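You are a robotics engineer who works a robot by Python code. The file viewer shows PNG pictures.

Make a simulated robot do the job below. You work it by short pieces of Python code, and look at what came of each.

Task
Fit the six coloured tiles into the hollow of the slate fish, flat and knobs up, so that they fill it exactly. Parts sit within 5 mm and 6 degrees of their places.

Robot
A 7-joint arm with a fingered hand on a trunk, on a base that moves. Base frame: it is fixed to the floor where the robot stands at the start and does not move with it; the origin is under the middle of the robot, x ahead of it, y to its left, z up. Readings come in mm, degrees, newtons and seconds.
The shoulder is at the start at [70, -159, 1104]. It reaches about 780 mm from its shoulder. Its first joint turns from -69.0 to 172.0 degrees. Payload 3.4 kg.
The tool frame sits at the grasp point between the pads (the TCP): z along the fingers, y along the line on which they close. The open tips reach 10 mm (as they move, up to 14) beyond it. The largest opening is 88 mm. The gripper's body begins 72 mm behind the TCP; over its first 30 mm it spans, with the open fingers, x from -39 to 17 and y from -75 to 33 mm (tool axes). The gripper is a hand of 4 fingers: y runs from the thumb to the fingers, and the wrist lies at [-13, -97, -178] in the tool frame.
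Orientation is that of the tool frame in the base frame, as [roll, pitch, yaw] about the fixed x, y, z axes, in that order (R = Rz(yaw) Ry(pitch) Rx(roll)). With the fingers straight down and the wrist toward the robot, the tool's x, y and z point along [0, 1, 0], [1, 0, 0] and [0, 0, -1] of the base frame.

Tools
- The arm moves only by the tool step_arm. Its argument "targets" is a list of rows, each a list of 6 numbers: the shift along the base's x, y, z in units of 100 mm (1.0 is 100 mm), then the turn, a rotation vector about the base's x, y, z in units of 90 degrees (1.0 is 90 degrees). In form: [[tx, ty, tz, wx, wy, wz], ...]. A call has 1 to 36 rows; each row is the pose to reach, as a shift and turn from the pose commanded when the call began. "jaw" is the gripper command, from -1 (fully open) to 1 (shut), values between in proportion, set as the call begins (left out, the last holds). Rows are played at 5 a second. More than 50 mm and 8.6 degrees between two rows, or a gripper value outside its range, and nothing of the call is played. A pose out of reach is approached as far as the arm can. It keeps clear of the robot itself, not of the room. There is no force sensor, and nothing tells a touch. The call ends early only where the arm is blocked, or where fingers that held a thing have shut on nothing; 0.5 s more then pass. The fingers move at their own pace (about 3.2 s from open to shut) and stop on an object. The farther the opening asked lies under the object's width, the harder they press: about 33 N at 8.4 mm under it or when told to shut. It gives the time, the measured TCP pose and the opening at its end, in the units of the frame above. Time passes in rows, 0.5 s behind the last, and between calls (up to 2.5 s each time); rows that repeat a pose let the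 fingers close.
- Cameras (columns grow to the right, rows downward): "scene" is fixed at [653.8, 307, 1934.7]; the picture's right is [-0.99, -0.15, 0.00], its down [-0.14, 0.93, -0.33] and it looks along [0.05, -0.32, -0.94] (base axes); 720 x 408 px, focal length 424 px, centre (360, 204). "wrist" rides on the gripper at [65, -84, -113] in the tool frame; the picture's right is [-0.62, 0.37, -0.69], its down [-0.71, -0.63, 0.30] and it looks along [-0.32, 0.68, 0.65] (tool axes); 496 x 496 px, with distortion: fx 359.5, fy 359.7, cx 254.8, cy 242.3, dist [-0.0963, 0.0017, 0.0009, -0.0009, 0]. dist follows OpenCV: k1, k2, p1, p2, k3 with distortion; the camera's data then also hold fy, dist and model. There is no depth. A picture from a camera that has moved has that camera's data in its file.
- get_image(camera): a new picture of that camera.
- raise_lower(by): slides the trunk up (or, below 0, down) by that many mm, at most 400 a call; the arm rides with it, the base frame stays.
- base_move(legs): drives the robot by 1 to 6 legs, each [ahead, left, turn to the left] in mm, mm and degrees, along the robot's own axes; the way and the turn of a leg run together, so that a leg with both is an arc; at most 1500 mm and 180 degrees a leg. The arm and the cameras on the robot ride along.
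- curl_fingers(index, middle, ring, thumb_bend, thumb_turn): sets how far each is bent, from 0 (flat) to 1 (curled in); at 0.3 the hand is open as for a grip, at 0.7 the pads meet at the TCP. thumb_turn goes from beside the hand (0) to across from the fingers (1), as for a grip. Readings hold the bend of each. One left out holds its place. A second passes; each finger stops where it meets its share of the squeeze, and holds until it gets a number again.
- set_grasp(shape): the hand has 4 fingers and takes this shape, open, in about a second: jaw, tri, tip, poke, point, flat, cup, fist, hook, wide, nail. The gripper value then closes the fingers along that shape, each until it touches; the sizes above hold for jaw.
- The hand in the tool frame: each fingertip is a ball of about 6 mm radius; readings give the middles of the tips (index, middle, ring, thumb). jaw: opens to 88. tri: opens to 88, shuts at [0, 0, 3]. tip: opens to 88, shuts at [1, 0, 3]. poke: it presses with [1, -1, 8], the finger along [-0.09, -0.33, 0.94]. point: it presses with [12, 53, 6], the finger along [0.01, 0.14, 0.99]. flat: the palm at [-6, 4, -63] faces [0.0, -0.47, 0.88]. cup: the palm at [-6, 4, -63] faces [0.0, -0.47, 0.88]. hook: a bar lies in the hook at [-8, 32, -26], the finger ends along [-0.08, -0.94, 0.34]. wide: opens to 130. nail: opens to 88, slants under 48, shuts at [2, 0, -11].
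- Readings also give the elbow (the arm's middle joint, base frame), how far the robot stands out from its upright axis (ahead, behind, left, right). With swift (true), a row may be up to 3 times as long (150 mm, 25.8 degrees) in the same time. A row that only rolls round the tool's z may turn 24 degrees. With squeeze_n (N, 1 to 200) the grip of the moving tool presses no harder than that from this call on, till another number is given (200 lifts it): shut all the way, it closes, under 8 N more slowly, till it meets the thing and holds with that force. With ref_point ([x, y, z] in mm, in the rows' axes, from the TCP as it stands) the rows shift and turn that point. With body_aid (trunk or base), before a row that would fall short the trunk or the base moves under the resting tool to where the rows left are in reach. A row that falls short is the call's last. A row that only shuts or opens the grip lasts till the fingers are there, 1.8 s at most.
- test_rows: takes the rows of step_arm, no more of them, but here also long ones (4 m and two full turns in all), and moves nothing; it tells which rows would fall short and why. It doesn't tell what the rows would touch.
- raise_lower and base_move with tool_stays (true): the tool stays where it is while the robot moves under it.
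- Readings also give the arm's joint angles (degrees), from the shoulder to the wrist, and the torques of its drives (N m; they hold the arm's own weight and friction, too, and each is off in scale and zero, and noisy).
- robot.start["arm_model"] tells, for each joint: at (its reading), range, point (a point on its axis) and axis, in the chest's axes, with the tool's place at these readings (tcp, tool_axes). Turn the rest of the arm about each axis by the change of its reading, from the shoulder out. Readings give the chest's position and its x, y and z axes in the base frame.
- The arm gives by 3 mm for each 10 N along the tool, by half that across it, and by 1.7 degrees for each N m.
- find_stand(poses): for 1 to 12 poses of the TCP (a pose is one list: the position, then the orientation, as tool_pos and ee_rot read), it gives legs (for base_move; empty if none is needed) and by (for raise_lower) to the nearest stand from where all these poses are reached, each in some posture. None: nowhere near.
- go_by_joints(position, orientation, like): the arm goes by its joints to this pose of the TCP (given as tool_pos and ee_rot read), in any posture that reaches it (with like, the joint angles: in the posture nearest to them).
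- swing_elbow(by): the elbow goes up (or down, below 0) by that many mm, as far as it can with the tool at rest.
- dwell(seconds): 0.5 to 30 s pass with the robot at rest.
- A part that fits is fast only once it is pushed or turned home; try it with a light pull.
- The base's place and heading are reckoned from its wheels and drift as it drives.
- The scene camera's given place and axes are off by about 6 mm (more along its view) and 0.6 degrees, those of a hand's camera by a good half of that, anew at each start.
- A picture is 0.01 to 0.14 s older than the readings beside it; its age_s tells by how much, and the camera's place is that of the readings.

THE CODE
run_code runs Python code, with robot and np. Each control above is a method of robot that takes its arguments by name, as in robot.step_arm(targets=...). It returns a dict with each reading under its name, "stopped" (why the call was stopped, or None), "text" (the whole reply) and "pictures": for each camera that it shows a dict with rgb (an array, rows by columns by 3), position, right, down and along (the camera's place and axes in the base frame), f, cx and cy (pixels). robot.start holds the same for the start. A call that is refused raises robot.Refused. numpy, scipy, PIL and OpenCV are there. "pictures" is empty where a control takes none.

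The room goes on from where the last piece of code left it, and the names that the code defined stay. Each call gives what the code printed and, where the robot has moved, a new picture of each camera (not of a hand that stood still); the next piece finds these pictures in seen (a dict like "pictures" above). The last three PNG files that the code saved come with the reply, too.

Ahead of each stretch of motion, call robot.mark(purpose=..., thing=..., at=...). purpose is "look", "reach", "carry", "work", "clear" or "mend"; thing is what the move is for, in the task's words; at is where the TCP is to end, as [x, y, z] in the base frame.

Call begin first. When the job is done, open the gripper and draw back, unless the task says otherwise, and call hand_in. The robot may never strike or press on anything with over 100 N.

Request:
begin()

```text
The code runs in /workdir/runs/start0.
time_s: 0.0
tool_pos: [455.1, -55.8, 1191.5]
ee_rot: [-180.0, -0.1, 90.1]
gripper_width: 87.5
shape: jaw
bend: [0.3, 0.3, 0.3, 0.3, 0.97]
fingertips: [[4.8, 49.6, 1.6], [-8.9, 49.8, 3.2], [-22.4, 50.4, -0.8], [0.9, -50.1, 1.0]]
joint angles: [153.0, 36.0, 65.0, 102.8, 108.7, 77.2, -119.9]
joint torques: [7.57, -1.24, 3.08, -4.57, -0.29, -0.27, 0.21]
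elbow: [191.2, -301.9, 1311.5]
trunk travel left (down, up): [-726.0, 114.0]
robot x, y, heading: [0.1, -1.2, 0.1]
stands out: [518.0, 225.0, 221.0, 376.0]
chest position: [0.3, -1.2, 1103.4]
chest axes: [[1.0, 0.0, -0.0004], [0.0, 1.0, 0.001], [0.0004, -0.001, 1.0]]
at 0 s; pictures: scene, wrist
```

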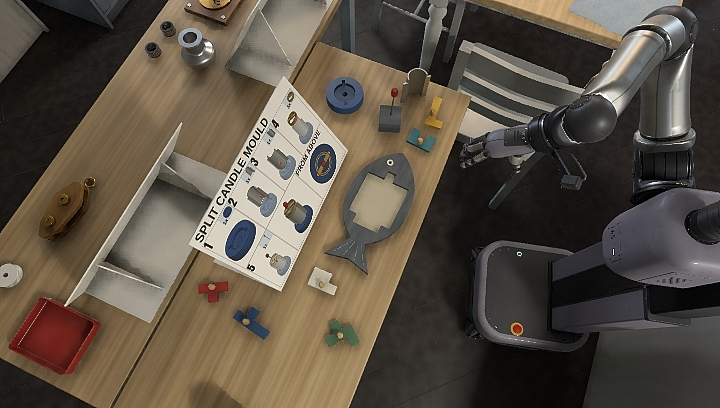

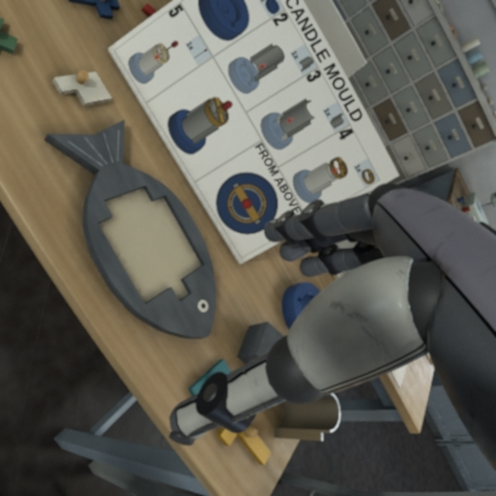

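```python
import cv2, json
from PIL import Image
print(robot.start.keys())
for k,v in robot.start.items():
    if k not in('pictures',): print(k, v)
for c,p in robot.start['pictures'].items():
    print(c, {k:v for k,v in p.items() if k!='rgb'})
S0=robot.start['pictures']['scene']; W0=robot.start['pictures']['wrist']
def crop(img,x0,y0,x1,y1,s,name,interp=cv2.INTER_CUBIC):
    c=img[y0:y1,x0:x1]
    c=cv2.resize(c,None,fx=s,fy=s,interpolation=interp)
    Image.fromarray(c).save(name)
    return c
crop(S0['rgb'],300,50,480,290,5,'a.png')
crop(S0['rgb'],180,250,380,370,6,'b.png')
crop(W0['rgb'],0,0,330,496,3,'c.png')
```

```text
dict_keys(['stopped', 'text', 'time_s', 'tool_pos', 'ee_rot', 'gripper_width', 'shape', 'bend', 'fingertips', 'joint angles', 'joint torques', 'elbow', 'trunk travel left (down, up)', 'robot x, y, heading', 'stands out', 'chest position', 'chest axes', 'pictures', 'arm_model'])
stopped None
text time_s: 0.0
tool_pos: [455.1, -55.8, 1191.5]
ee_rot: [-180.0, -0.1, 90.1]
gripper_width: 87.5
shape: jaw
bend: [0.3, 0.3, 0.3, 0.3, 0.97]
fingertips: [[4.8, 49.6, 1.6], [-8.9, 49.8, 3.2], [-22.4, 50.4, -0.8], [0.9, -50.1, 1.0]]
joint angles: [153.0, 36.0, 65.0, 102.8, 108.7, 77.2, -119.9]
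joint torques: [7.57, -1.24, 3.08, -4.57, -0.29, -0.27, 0.21]
elbow: [191.2, -301.9, 1311.5]
trunk travel left (down, up): [-726.0, 114.0]
robot x, y, heading: [0.1, -1.2, 0.1]
stands out: [518.0, 225.0, 221.0, 376.0]
chest position: [0.3, -1.2, 1103.4]
chest axes: [[1.0, 0.0, -0.0004], [0.0, 1.0, 0.001], [0.0004, -0.001, 1.0]]
time_s 0.0
tool_pos [455.1, -55.8, 1191.5]
ee_rot [-180.0, -0.1, 90.1]
gripper_width 87.5
shape jaw
bend [0.3, 0.3, 0.3, 0.3, 0.97]
fingertips [[4.8, 49.6, 1.6], [-8.9, 49.8, 3.2], [-22.4, 50.4, -0.8], [0.9, -50.1, 1.0]]
joint angles [153.0, 36.0, 65.0, 102.8, 108.7, 77.2, -119.9]
joint torques [7.57, -1.24, 3.08, -4.57, -0.29, -0.27, 0.21]
elbow [191.2, -301.9, 1311.5]
trunk travel left (down, up) [-726.0, 114.0]
robot x, y, heading [0.1, -1.2, 0.1]
stands out [518.0, 225.0, 221.0, 376.0]
chest position [0.3, -1.2, 1103.4]
chest axes [[1.0, 0.0, -0.0004], [0.0, 1.0, 0.001], [0.0004, -0.001, 1.0]]
arm_model {'at': [152.97, 35.98, 65.03, 102.76, 108.74, 77.23, -119.92], 'range': [[-66.0, 170.0], [-23.0, 147.0], [-147.0, 147.0], [2.0, 144.0], [-164.0, 164.0], [-115.0, 115.0], [-172.0, 172.0]], 'point': [[69.6, -91.0, 0.4], [69.6, -157.7, 0.5], [100.4, -206.9, 61.0], [190.0, -300.8, 210.3], [253.0, -233.5, 243.1], [356.6, -65.5, 266.1], [389.7, -65.5, 222.1]], 'axis': [[0.0, -1.0, 0.001], [0.891, -0.0005, -0.4541], [0.3674, -0.5868, 0.7216], [-0.6951, 0.3422, 0.6323], [0.5215, 0.8454, 0.1157], [-0.692, 0.4984, -0.5223], [0.6021, -0.0007, -0.7984]], 'slides': [False, False, False, False, False, False, False], 'tcp': [453.6, -53.0, 88.3], 'tool_axes': [[0.0001, 1.0, -0.0009], [1.0, -0.0001, 0.0004], [0.0004, -0.0009, -1.0]]}
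scene {'position': array([ 653.8,  307. , 1934.7]), 'right': array([-0.9883, -0.1528,  0.    ]), 'down': array([-0.1444,  0.9339, -0.3272]), 'along': array([ 0.05  , -0.3233, -0.945 ]), 'f': 423.6, 'cx': 360.0, 'cy': 204.0, 'age_s': 0.021}
wrist {'position': array([ 369.1,   10. , 1303.2]), 'right': array([ 0.3703, -0.6208,  0.6909]), 'down': array([-0.6297, -0.7146, -0.3047]), 'along': array([ 0.6829, -0.3224, -0.6556]), 'f': 359.5, 'cx': 254.8, 'cy': 242.3, 'fy': 359.7, 'dist': array([-0.0963,  0.0017,  0.0009, -0.0009,  0.    ]), 'model': 'radial', 'age_s': 0.034}
at 0 s; pictures: a.png, b.png, c.png
```

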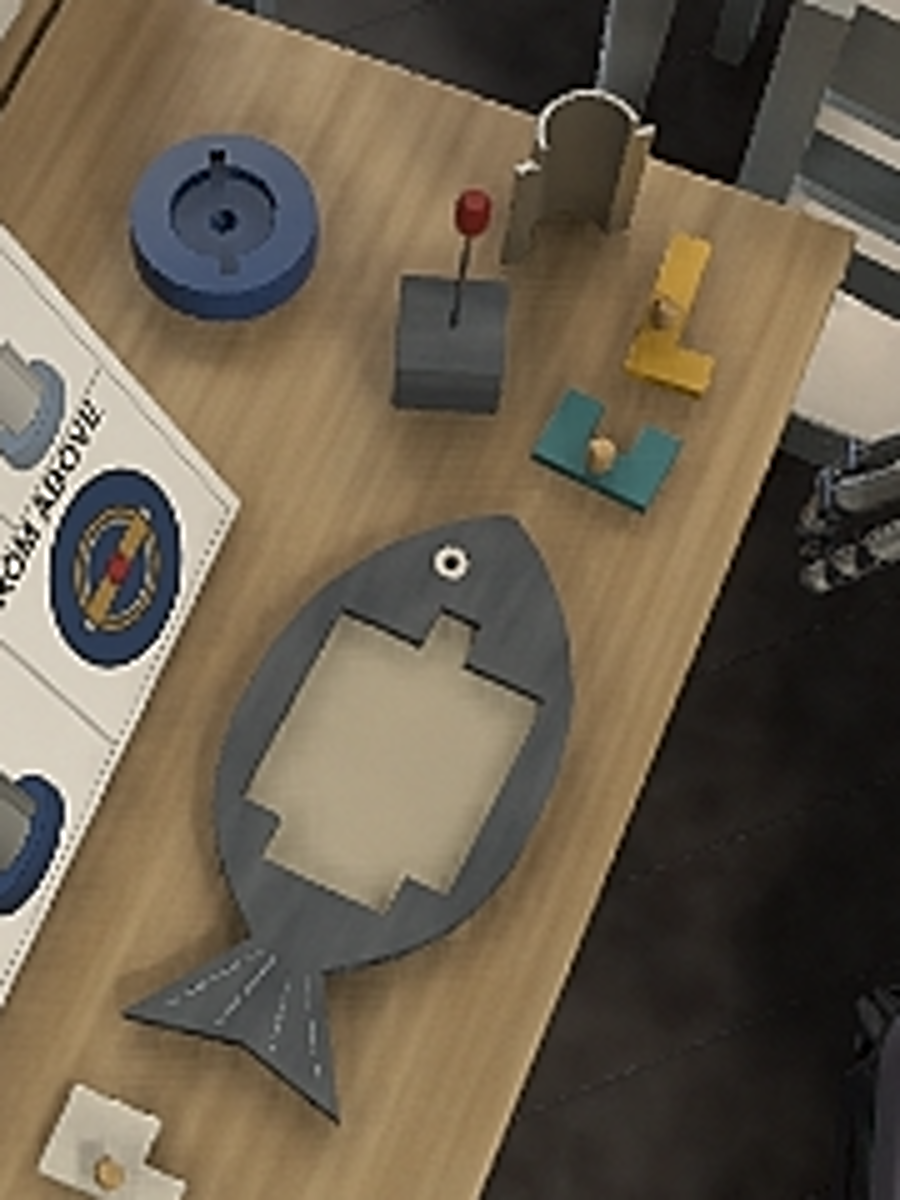

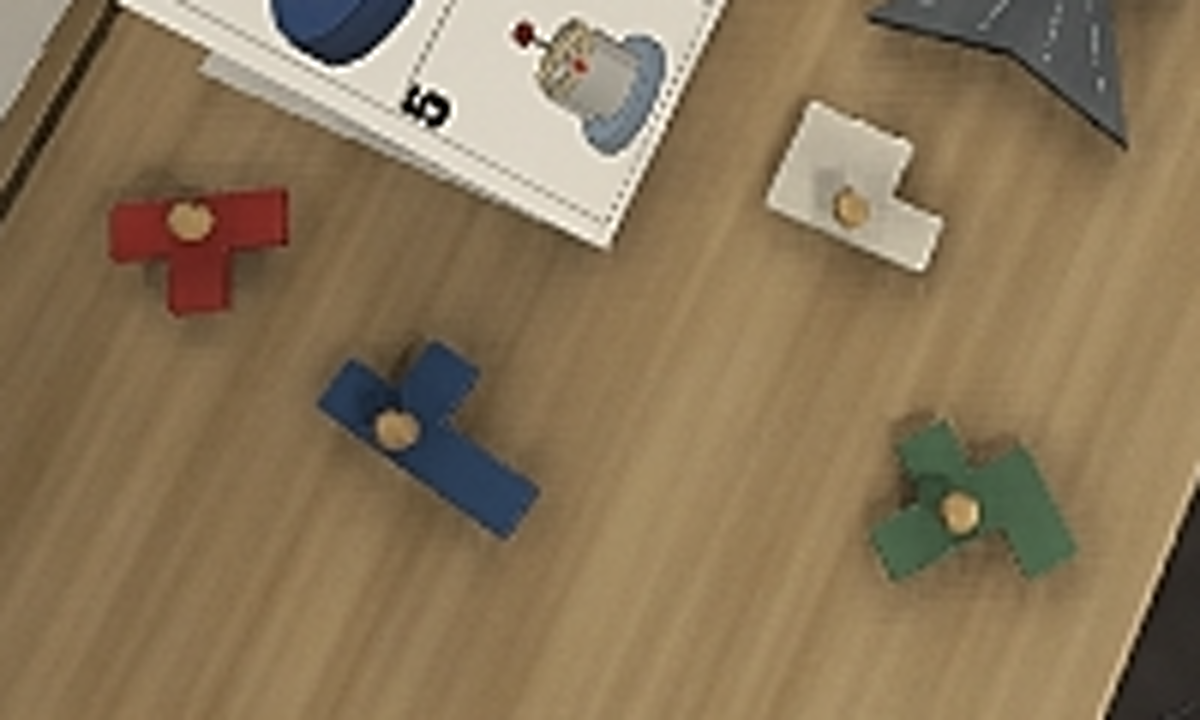

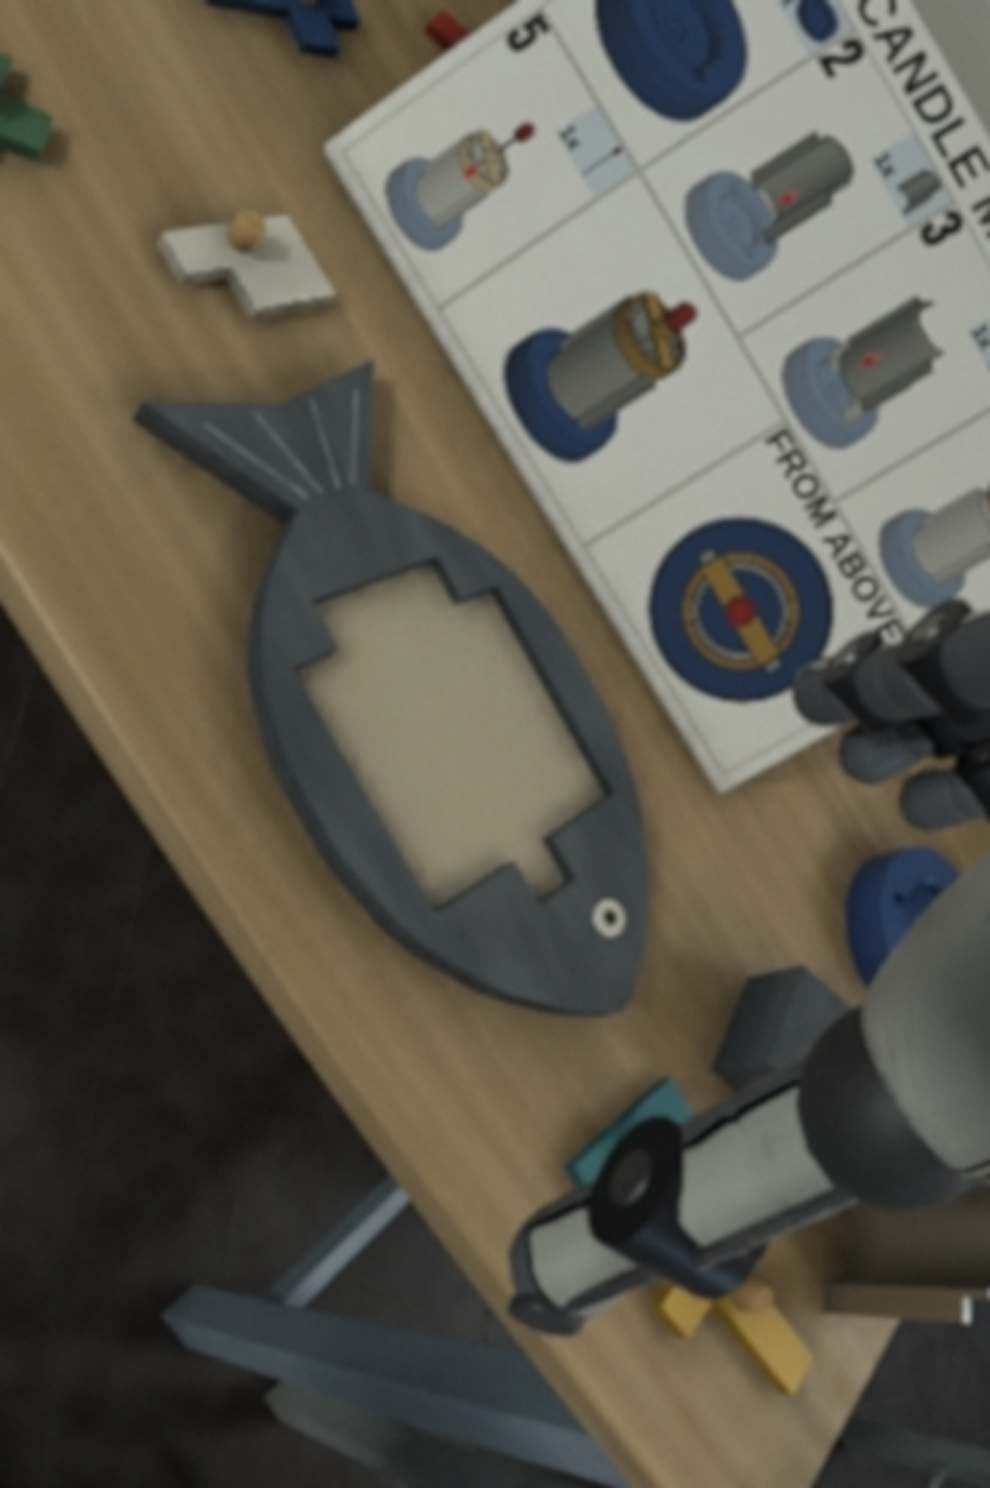

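```python
def avgpic(cam,n=8):
    ims=[];
    for i in range(n):
        r=robot.get_image(camera=cam)
        p=r['pictures'][cam]; ims.append(p['rgb'].astype(np.float32))
    q=dict(p); q['rgbf']=np.mean(ims,0); q['rgb']=np.clip(q['rgbf']+.5,0,255).astype(np.uint8)
    q['std']=np.std(ims,0).mean()
    return q
S0=avgpic('scene');W0=avgpic('wrist')
print(S0['std'],W0['std'], W0['position'])
def Kd(p):
    K=np.array([[p['f'],0,p['cx']],[0,p.get('fy',p['f']),p['cy']],[0,0,1.]])
    d=np.array(p.get('dist',np.zeros(5)),float)
    return K,d
def Rc(p):
    R=np.array([p['right'],p['down'],p['along']],float).T
    u,s,vt=np.linalg.svd(R); return u@vt
def ray(p,uv):
    K,d=Kd(p)
    uv=np.array(uv,float).reshape(-1,1,2)
    n=cv2.undistortPointsIter(uv,K,d,None,None,(3,50,1e-9)).reshape(-1,2)
    r=np.c_[n,np.ones(len(n))]@Rc(p).T
    return r/np.linalg.norm(r,axis=1,keepdims=True)
def proj(p,X):
    K,d=Kd(p)
    Xc=(np.array(X,float).reshape(-1,3)-p['position'])@Rc(p)
    x=Xc[:,0]/Xc[:,2];y=Xc[:,1]/Xc[:,2];r2=x*x+y*y
    g=1+d[0]*r2+d[1]*r2*r2+d[4]*r2**3
    xd=x*g+2*d[2]*x*y+d[3]*(r2+2*x*x); yd=y*g+d[2]*(r2+2*y*y)+2*d[3]*x*y
    return np.c_[K[0,0]*xd+K[0,2],K[1,1]*yd+K[1,2]]
def onz(p,uv,z):
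    r=ray(p,uv); t=(z-p['position'][2])/r[:,2]
    return p['position']+r*t[:,None]
def tri(obs):
    A=np.zeros((3,3));b=np.zeros(3)
    for p,uv in obs:
        r=ray(p,uv)[0];M=np.eye(3)-np.outer(r,r);A+=M;b+=M@p['position']
    X=np.linalg.solve(A,b)
    return X,[np.round(proj(p,X)[0]-uv,1) for p,uv in obs]
def sa(x,y): return np.array([300+(x+.5)/5-.5,50+(y+.5)/5-.5])
def wc(x,y): return np.array([(x+.5)/3-.5,(y+.5)/3-.5])
for n,a,c in [('eye',(451,562),(609,917)),('c1',(342,608),(611,795)),('c2',(545,700),(437,910)),('c3',(447,895),(295,668)),('c4',(385,913),(314,601)),('c5',(263,857),(438,558)),('c6',(245,797),(497,588)),('tail',(124,1014),(372,362)),('tail2',(339,1120),(143,404))]:
    print(n,tri([(S0,sa(*a)),(W0,wc(*c))]))
crop(S0['rgb'],300,50,480,290,5,'a.png')
crop(S0['rgb'],180,250,380,370,6,'b.png')
crop(W0['rgb'],0,0,330,496,3,'c.png')
```

```text
0.688519 3.1073132 [ 369.1   10.  1303.2]
eye (array([ 647.57346714, -186.01691412,  870.06486539]), [array([-0.2,  1.6]), array([2.5, 1.4])])
c1 (array([ 702.6157451 , -150.49992748,  868.47841521]), [array([-0.1,  1.5]), array([2.4, 1.2])])
c2 (array([ 586.57157031, -112.49023687,  872.6603051 ]), [array([0.1, 1.5]), array([2.9, 1.2])])
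c3 (array([623.37736121,   3.43268317, 873.56685955]), [array([0.5, 1.6]), array([3.4, 1.1])])
c4 (array([653.57876776,  18.81564701, 874.85162478]), [array([0.5, 1.8]), array([3.7, 1.2])])
c5 (array([721.6010354 ,  -2.64160864, 874.47639445]), [array([0.3, 1.4]), array([2.3, 1. ])])
c6 (array([736.31743033, -33.39908685, 874.750629  ]), [array([0.2, 1.4]), array([2.4, 1. ])])
tail (array([777.77870561,  90.77839136, 873.68941388]), [array([0.5, 1.6]), array([2.7, 1.1])])
tail2 (array([660.73652264, 127.7909342 , 874.66830286]), [array([0.8, 1.7]), array([3.8, 1.1])])
at 0 s; pictures: a.png, b.png, c.png
```

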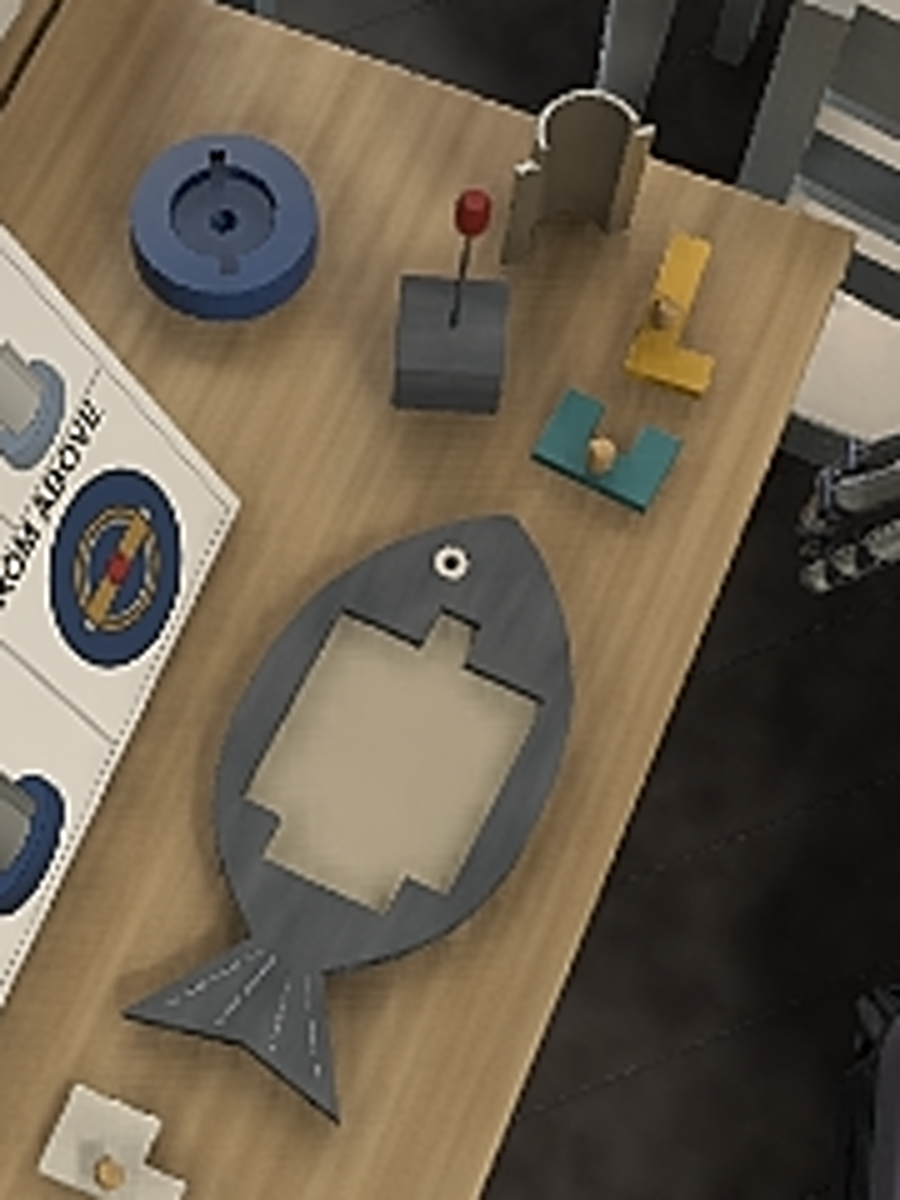

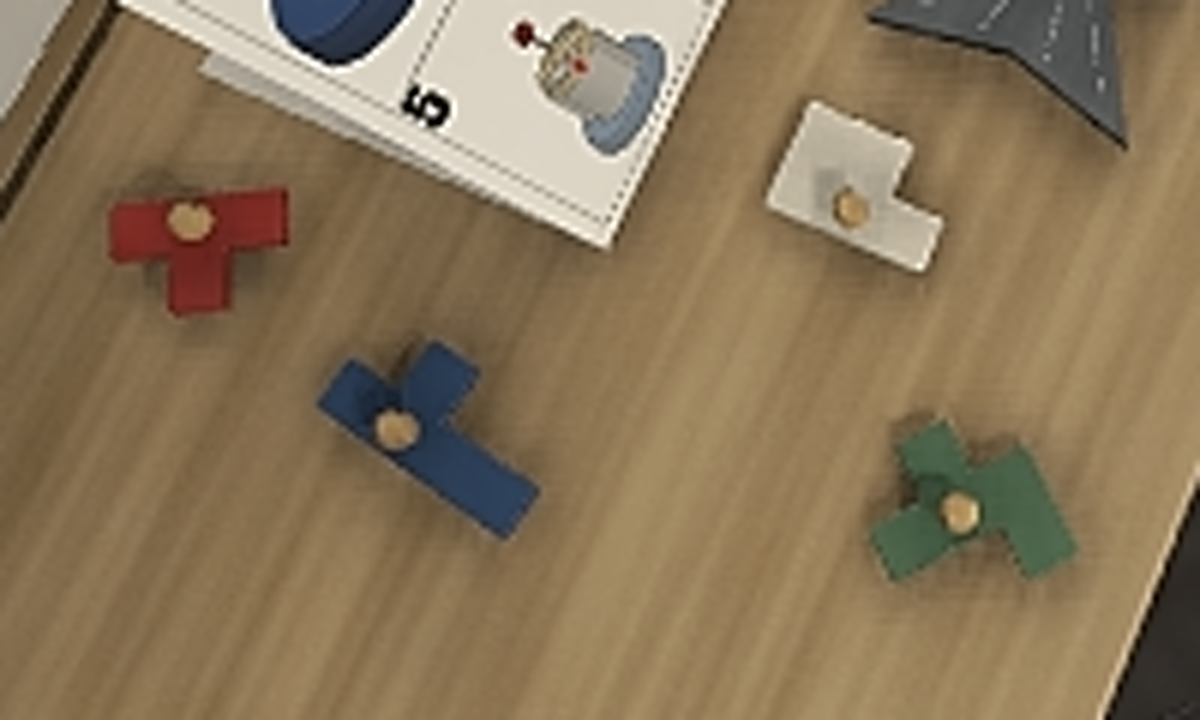

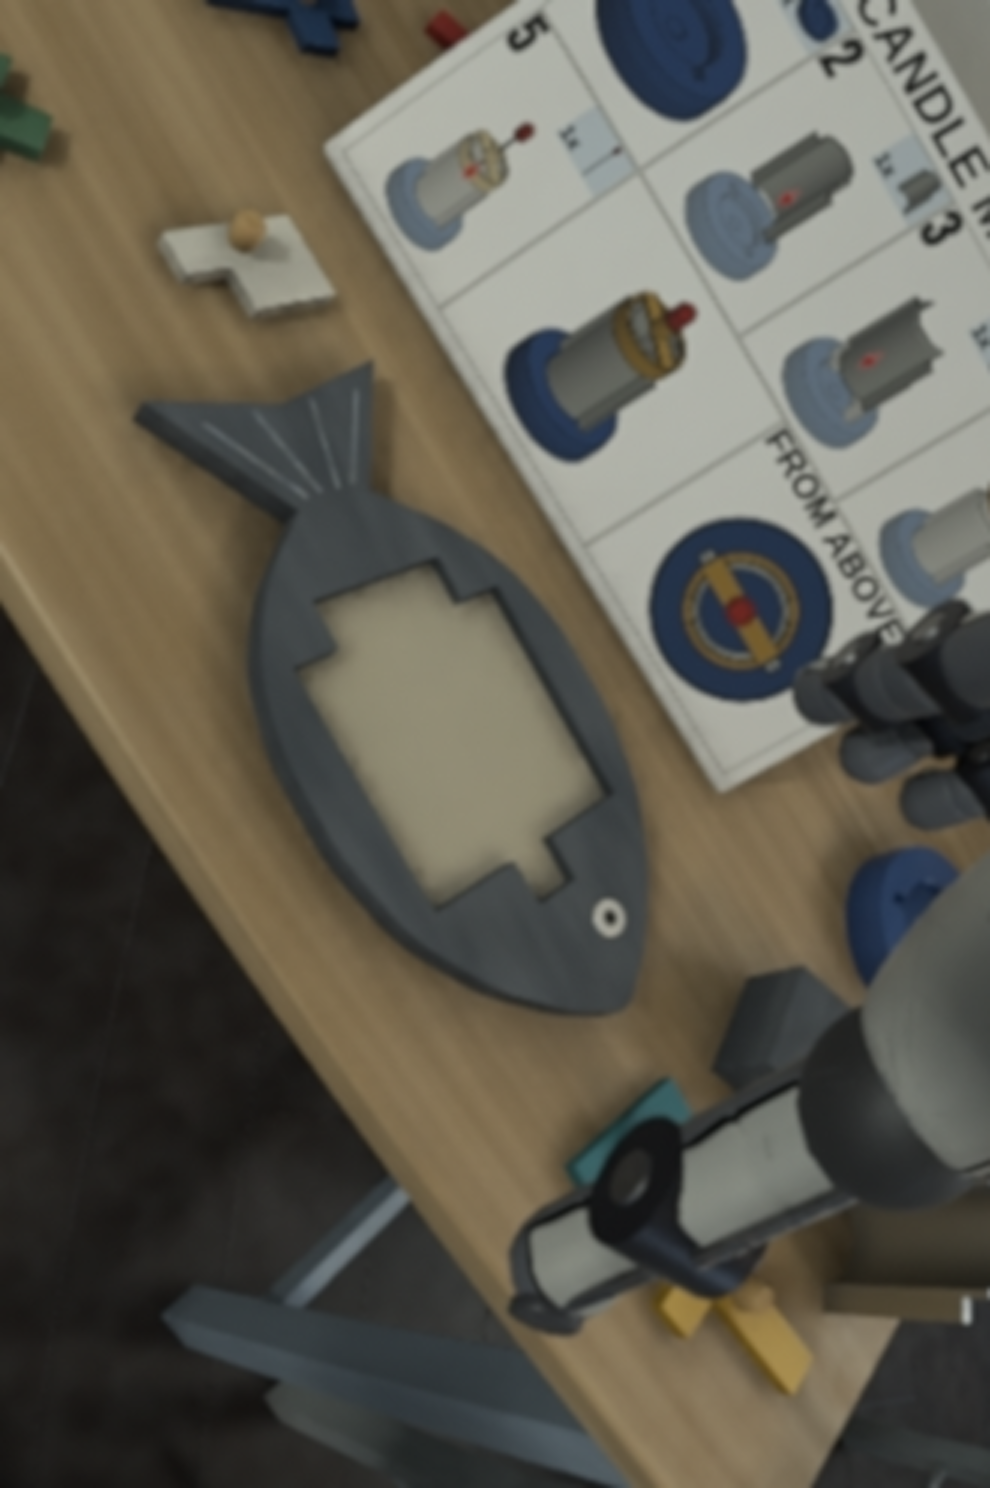

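```python
def ortho(p,z,x0,x1,y0,y1,s,name=None,grid=50):
    # top view: x up, y left
    H=int((x1-x0)*s);W=int((y1-y0)*s)
    X=x1-(np.arange(H)+.5)/s;Y=y1-(np.arange(W)+.5)/s
    XX,YY=np.meshgrid(X,Y,indexing='ij')
    P=np.c_[XX.ravel(),YY.ravel(),np.full(XX.size,z)]
    uv=proj(p,P).astype(np.float32)
    Xc=(P-p['position'])@Rc(p); bad=(Xc[:,2]<=0)|((Xc[:,0]**2+Xc[:,1]**2)>1.6*Xc[:,2]**2)
    uv[bad]=-10
    im=cv2.remap(p['rgb'],uv[:,0].reshape(H,W),uv[:,1].reshape(H,W),cv2.INTER_CUBIC)
    if grid:
        for x in np.arange(np.ceil(x0/grid)*grid,x1,grid):
            r=int((x1-x)*s); cv2.putText(im,str(int(x)),(0,r),0,.45,(255,255,0),1)
            for y in np.arange(np.ceil(y0/grid)*grid,y1,grid):
                c=int((y1-y)*s); cv2.drawMarker(im,(c,r),(255,255,0),0,7,1)
        for y in np.arange(np.ceil(y0/grid)*grid,y1,grid):
            c=int((y1-y)*s); cv2.putText(im,str(int(y)),(c,12),0,.45,(255,255,0),1)
    if name: Image.fromarray(im).save(name)
    return im
ortho(S0,870,400,1150,-400,400,1.6,'a.png')
ortho(S0,870,480,800,-380,60,3,'b.png')
ortho(S0,870,640,1110,60,400,3,'c.png')
```

```text
at 0 s; pictures: a.png, b.png, c.png
```

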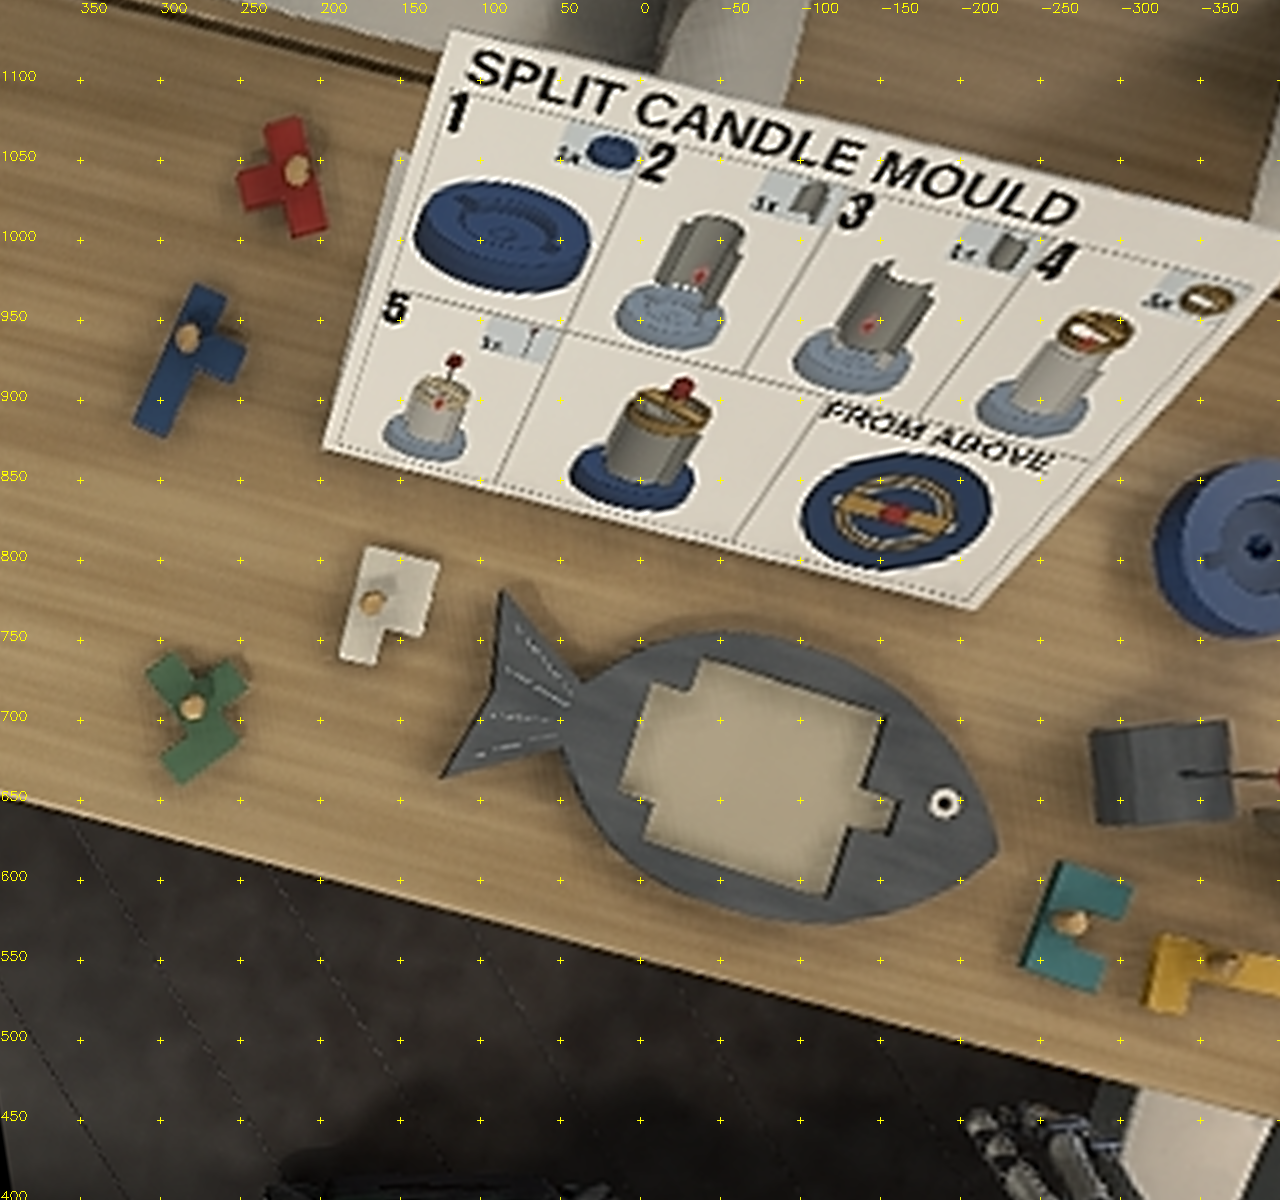

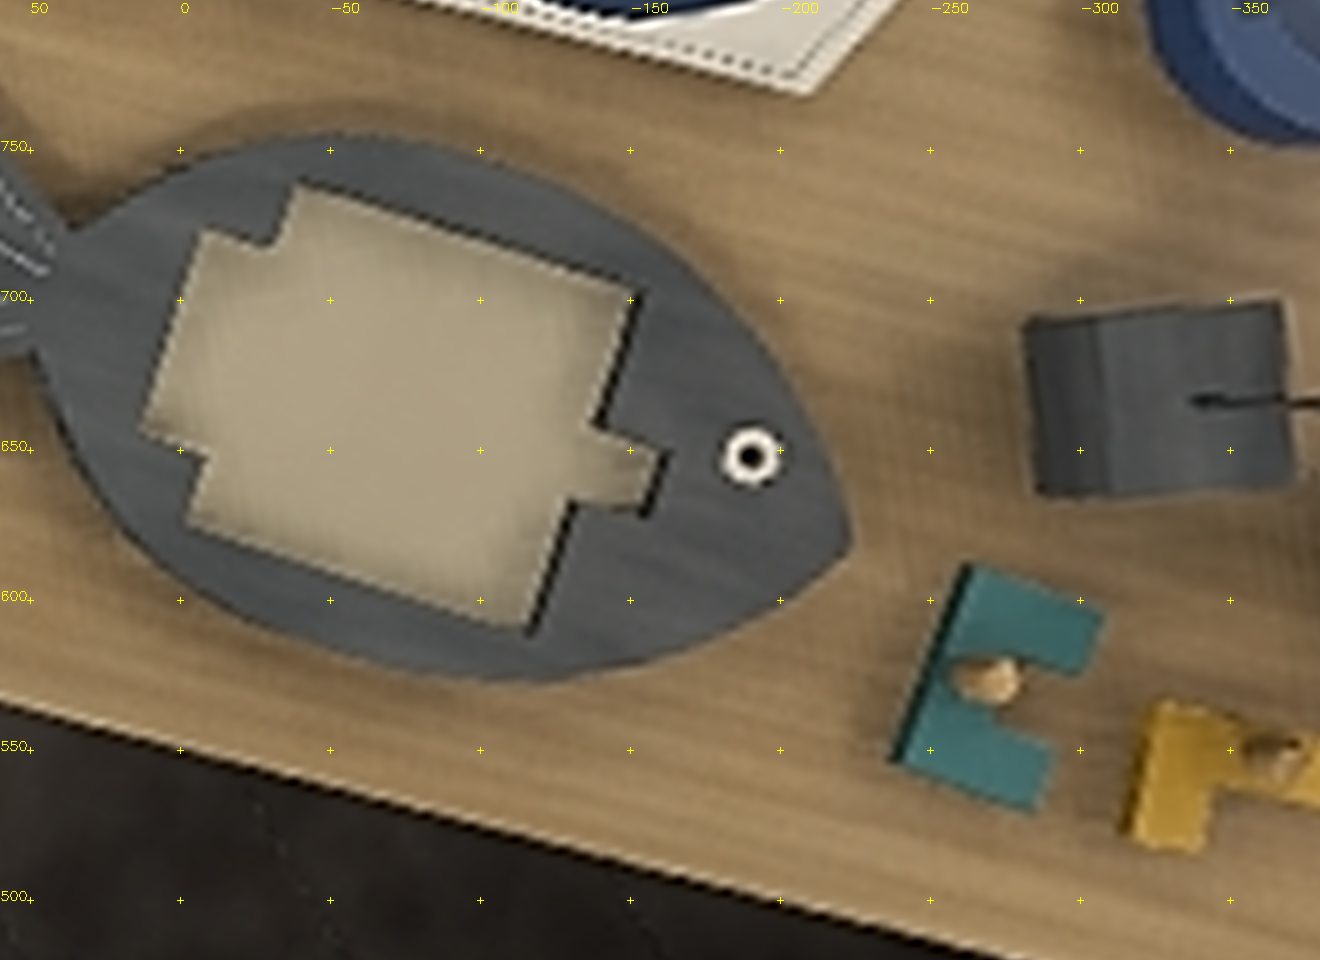

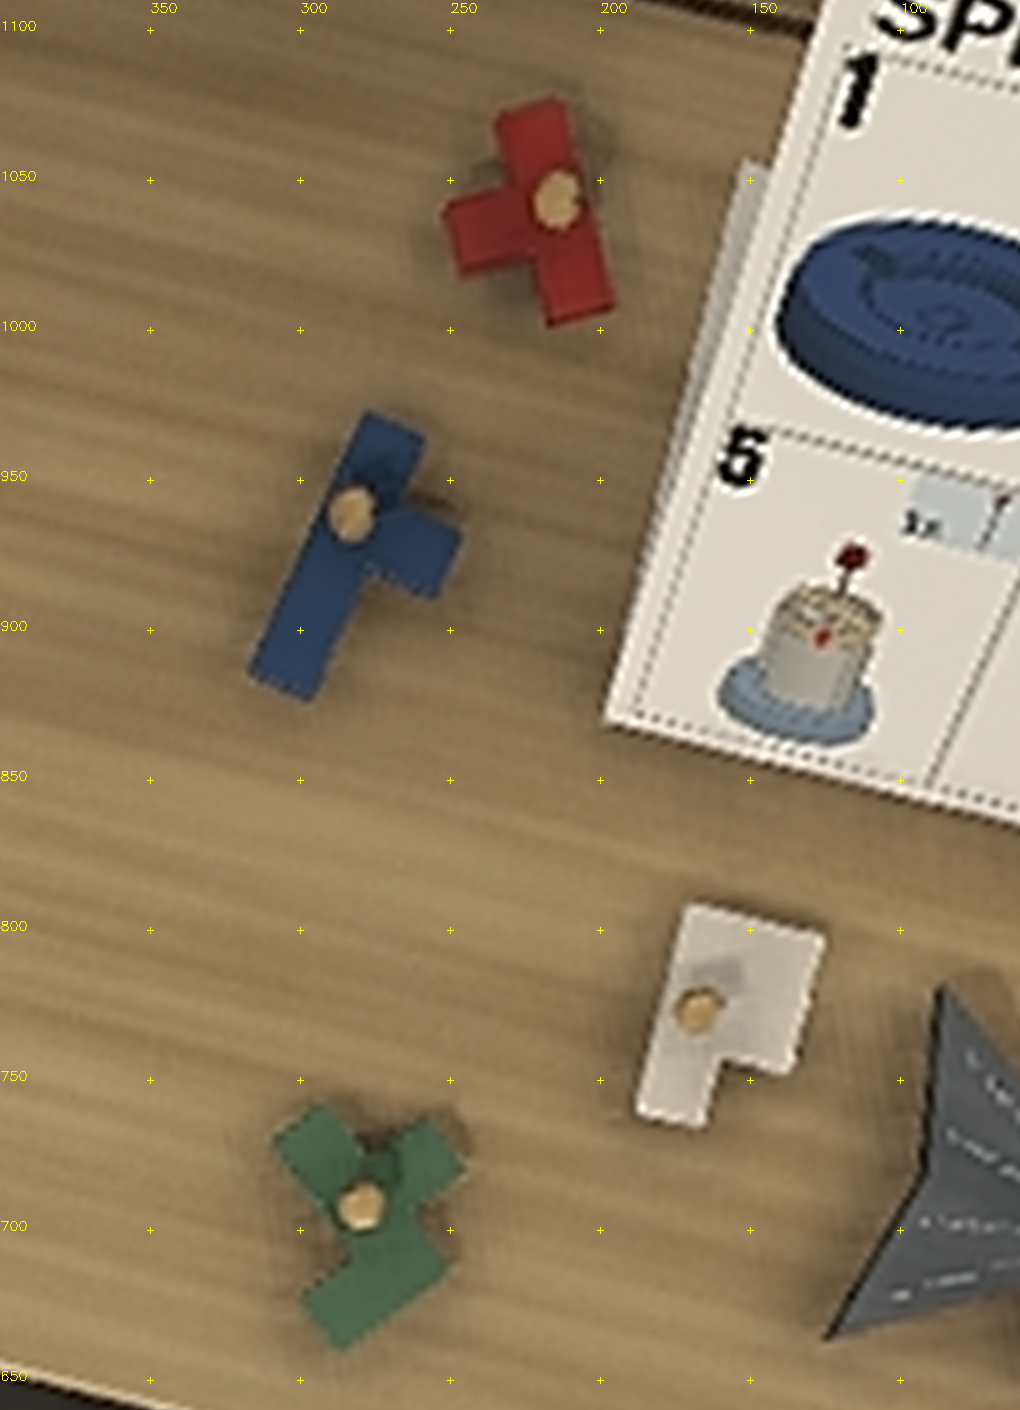

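```python
tiles={'red':[(0,0),(-1,0),(1,0),(0,1)],
'blue':[(0,0),(1,0),(-1,0),(-2,0),(0,-1)],
'white':[(0,0),(1,0),(-1,0),(0,-1),(1,-1)],
'green':[(0,0),(1,0),(0,-1),(-1,0),(-1,1)],
'teal':[(0,0),(1,0),(-1,0),(1,-1),(-1,-1)],
'yellow':[(0,0),(0,1),(-1,1),(0,-1),(0,-2)]}
th0={'red':13,'blue':-23.5,'white':-13,'green':35,'teal':-20,'yellow':-10}
hollow=[(i,j) for i in range(-2,3) for j in range(-2,3)]+[(-1,3),(0,3),(1,3),(0,-3)]
def rot(c,k):
    for _ in range(k%4): c=(-c[1],c[0])
    return c
sols=[]
def solve(free,left,cur):
    if not left: sols.append(dict(cur));return
    t=min(free)
    for n in left:
        for k in range(4):
            cs=[rot(c,k) for c in tiles[n]]; m=min(cs); o=(t[0]-m[0],t[1]-m[1])
            cs={(c[0]+o[0],c[1]+o[1]) for c in cs}
            if cs<=free: solve(free-cs,[l for l in left if l!=n],cur+[(n,(k,o,cs))])
solve(set(hollow),list(tiles),[])
for s in sols:
    print({n:(v[0],v[1],(-18+90*v[0]-th0[n]+180)%360-180) for n,v in s.items()})
    for i in range(2,-3,-1):
        print(' '.join(next((n[0].upper() if v[1]==(i,j) else n[0] for n,v in s.items() if (i,j) in v[2]),'.') for j in range(3,-4,-1)))
ortho(S0,870,480,720,-520,-220,4,'a.png')
crop(W0['rgb'],0,0,170,120,7,'b.png')
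crop(W0['rgb'],170,340,350,480,6,'c.png')
```

```text
{'blue': (0, (0, -2), 5.5), 'yellow': (2, (-2, 0), 172), 'white': (3, (0, 1), -95), 'teal': (0, (0, 3), 2), 'green': (2, (1, -1), 127), 'red': (1, (2, 1), 59)}
. r R r g g .
t t r g G b .
T w W w g B b
t t w w y b .
. y y Y y b .
at 0 s; pictures: a.png, b.png, c.png
```

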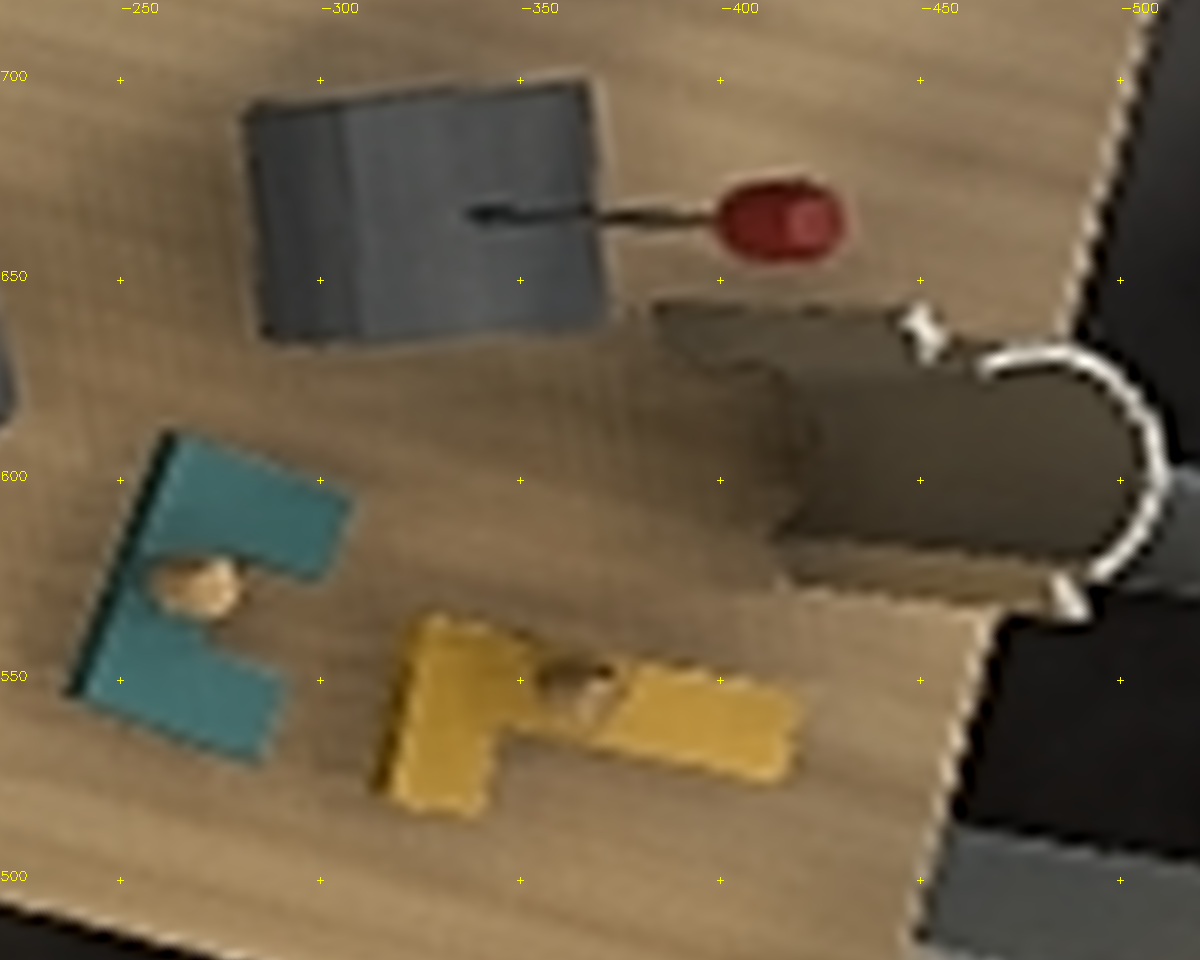

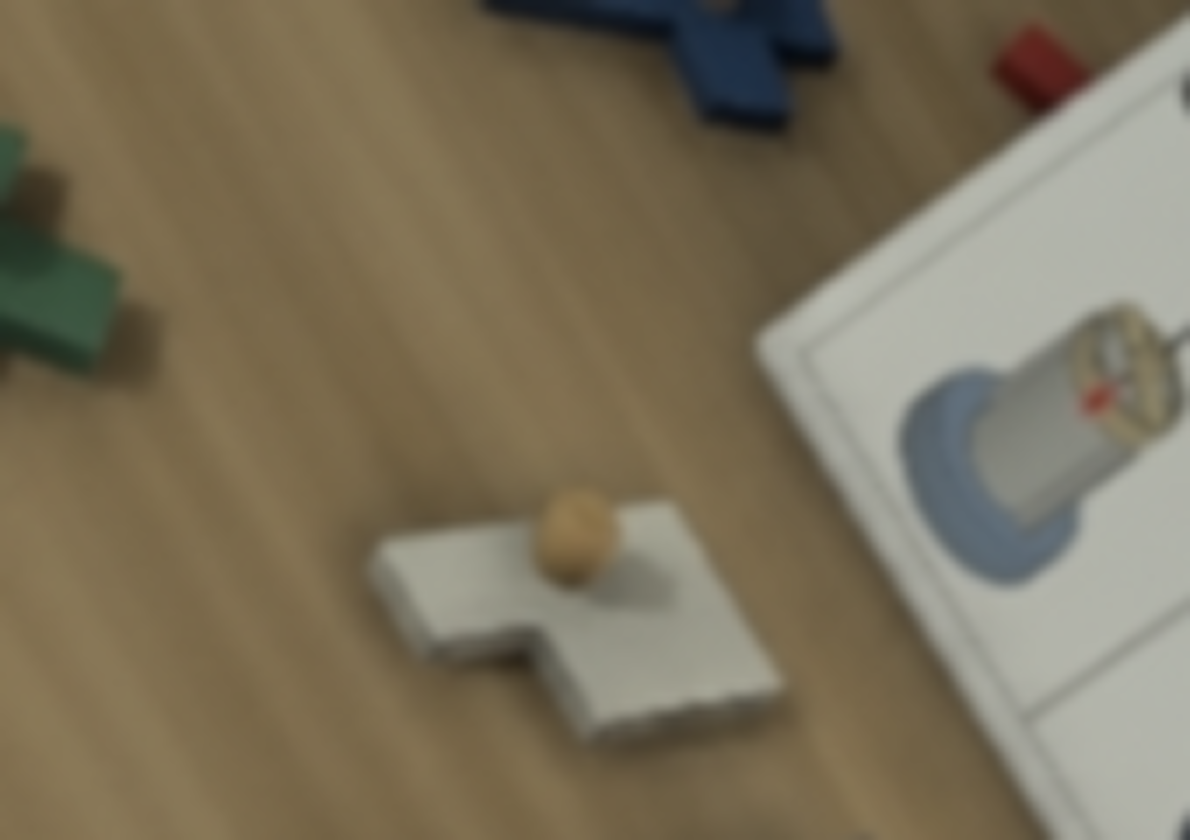

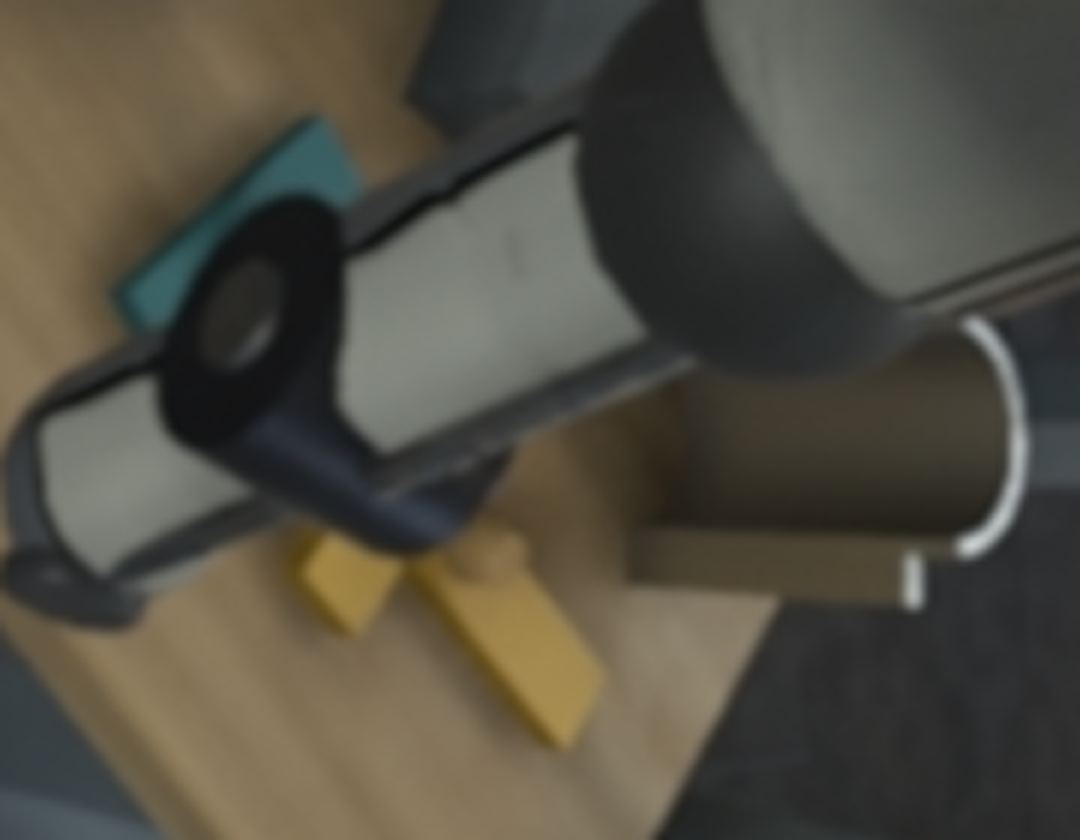

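```python
SOL=sols[0]
g=(255*(S0['rgbf']/255)**0.55).astype(np.uint8)
crop(g,340,0,720,408,3,'a.png')
g2=(255*(W0['rgbf']/255)**0.6).astype(np.uint8)
crop(g2,0,0,496,496,2,'b.png')
crop(S0['rgb'],0,0,400,408,3,'c.png')
```

```text
at 0 s; pictures: a.png, b.png, c.png
```

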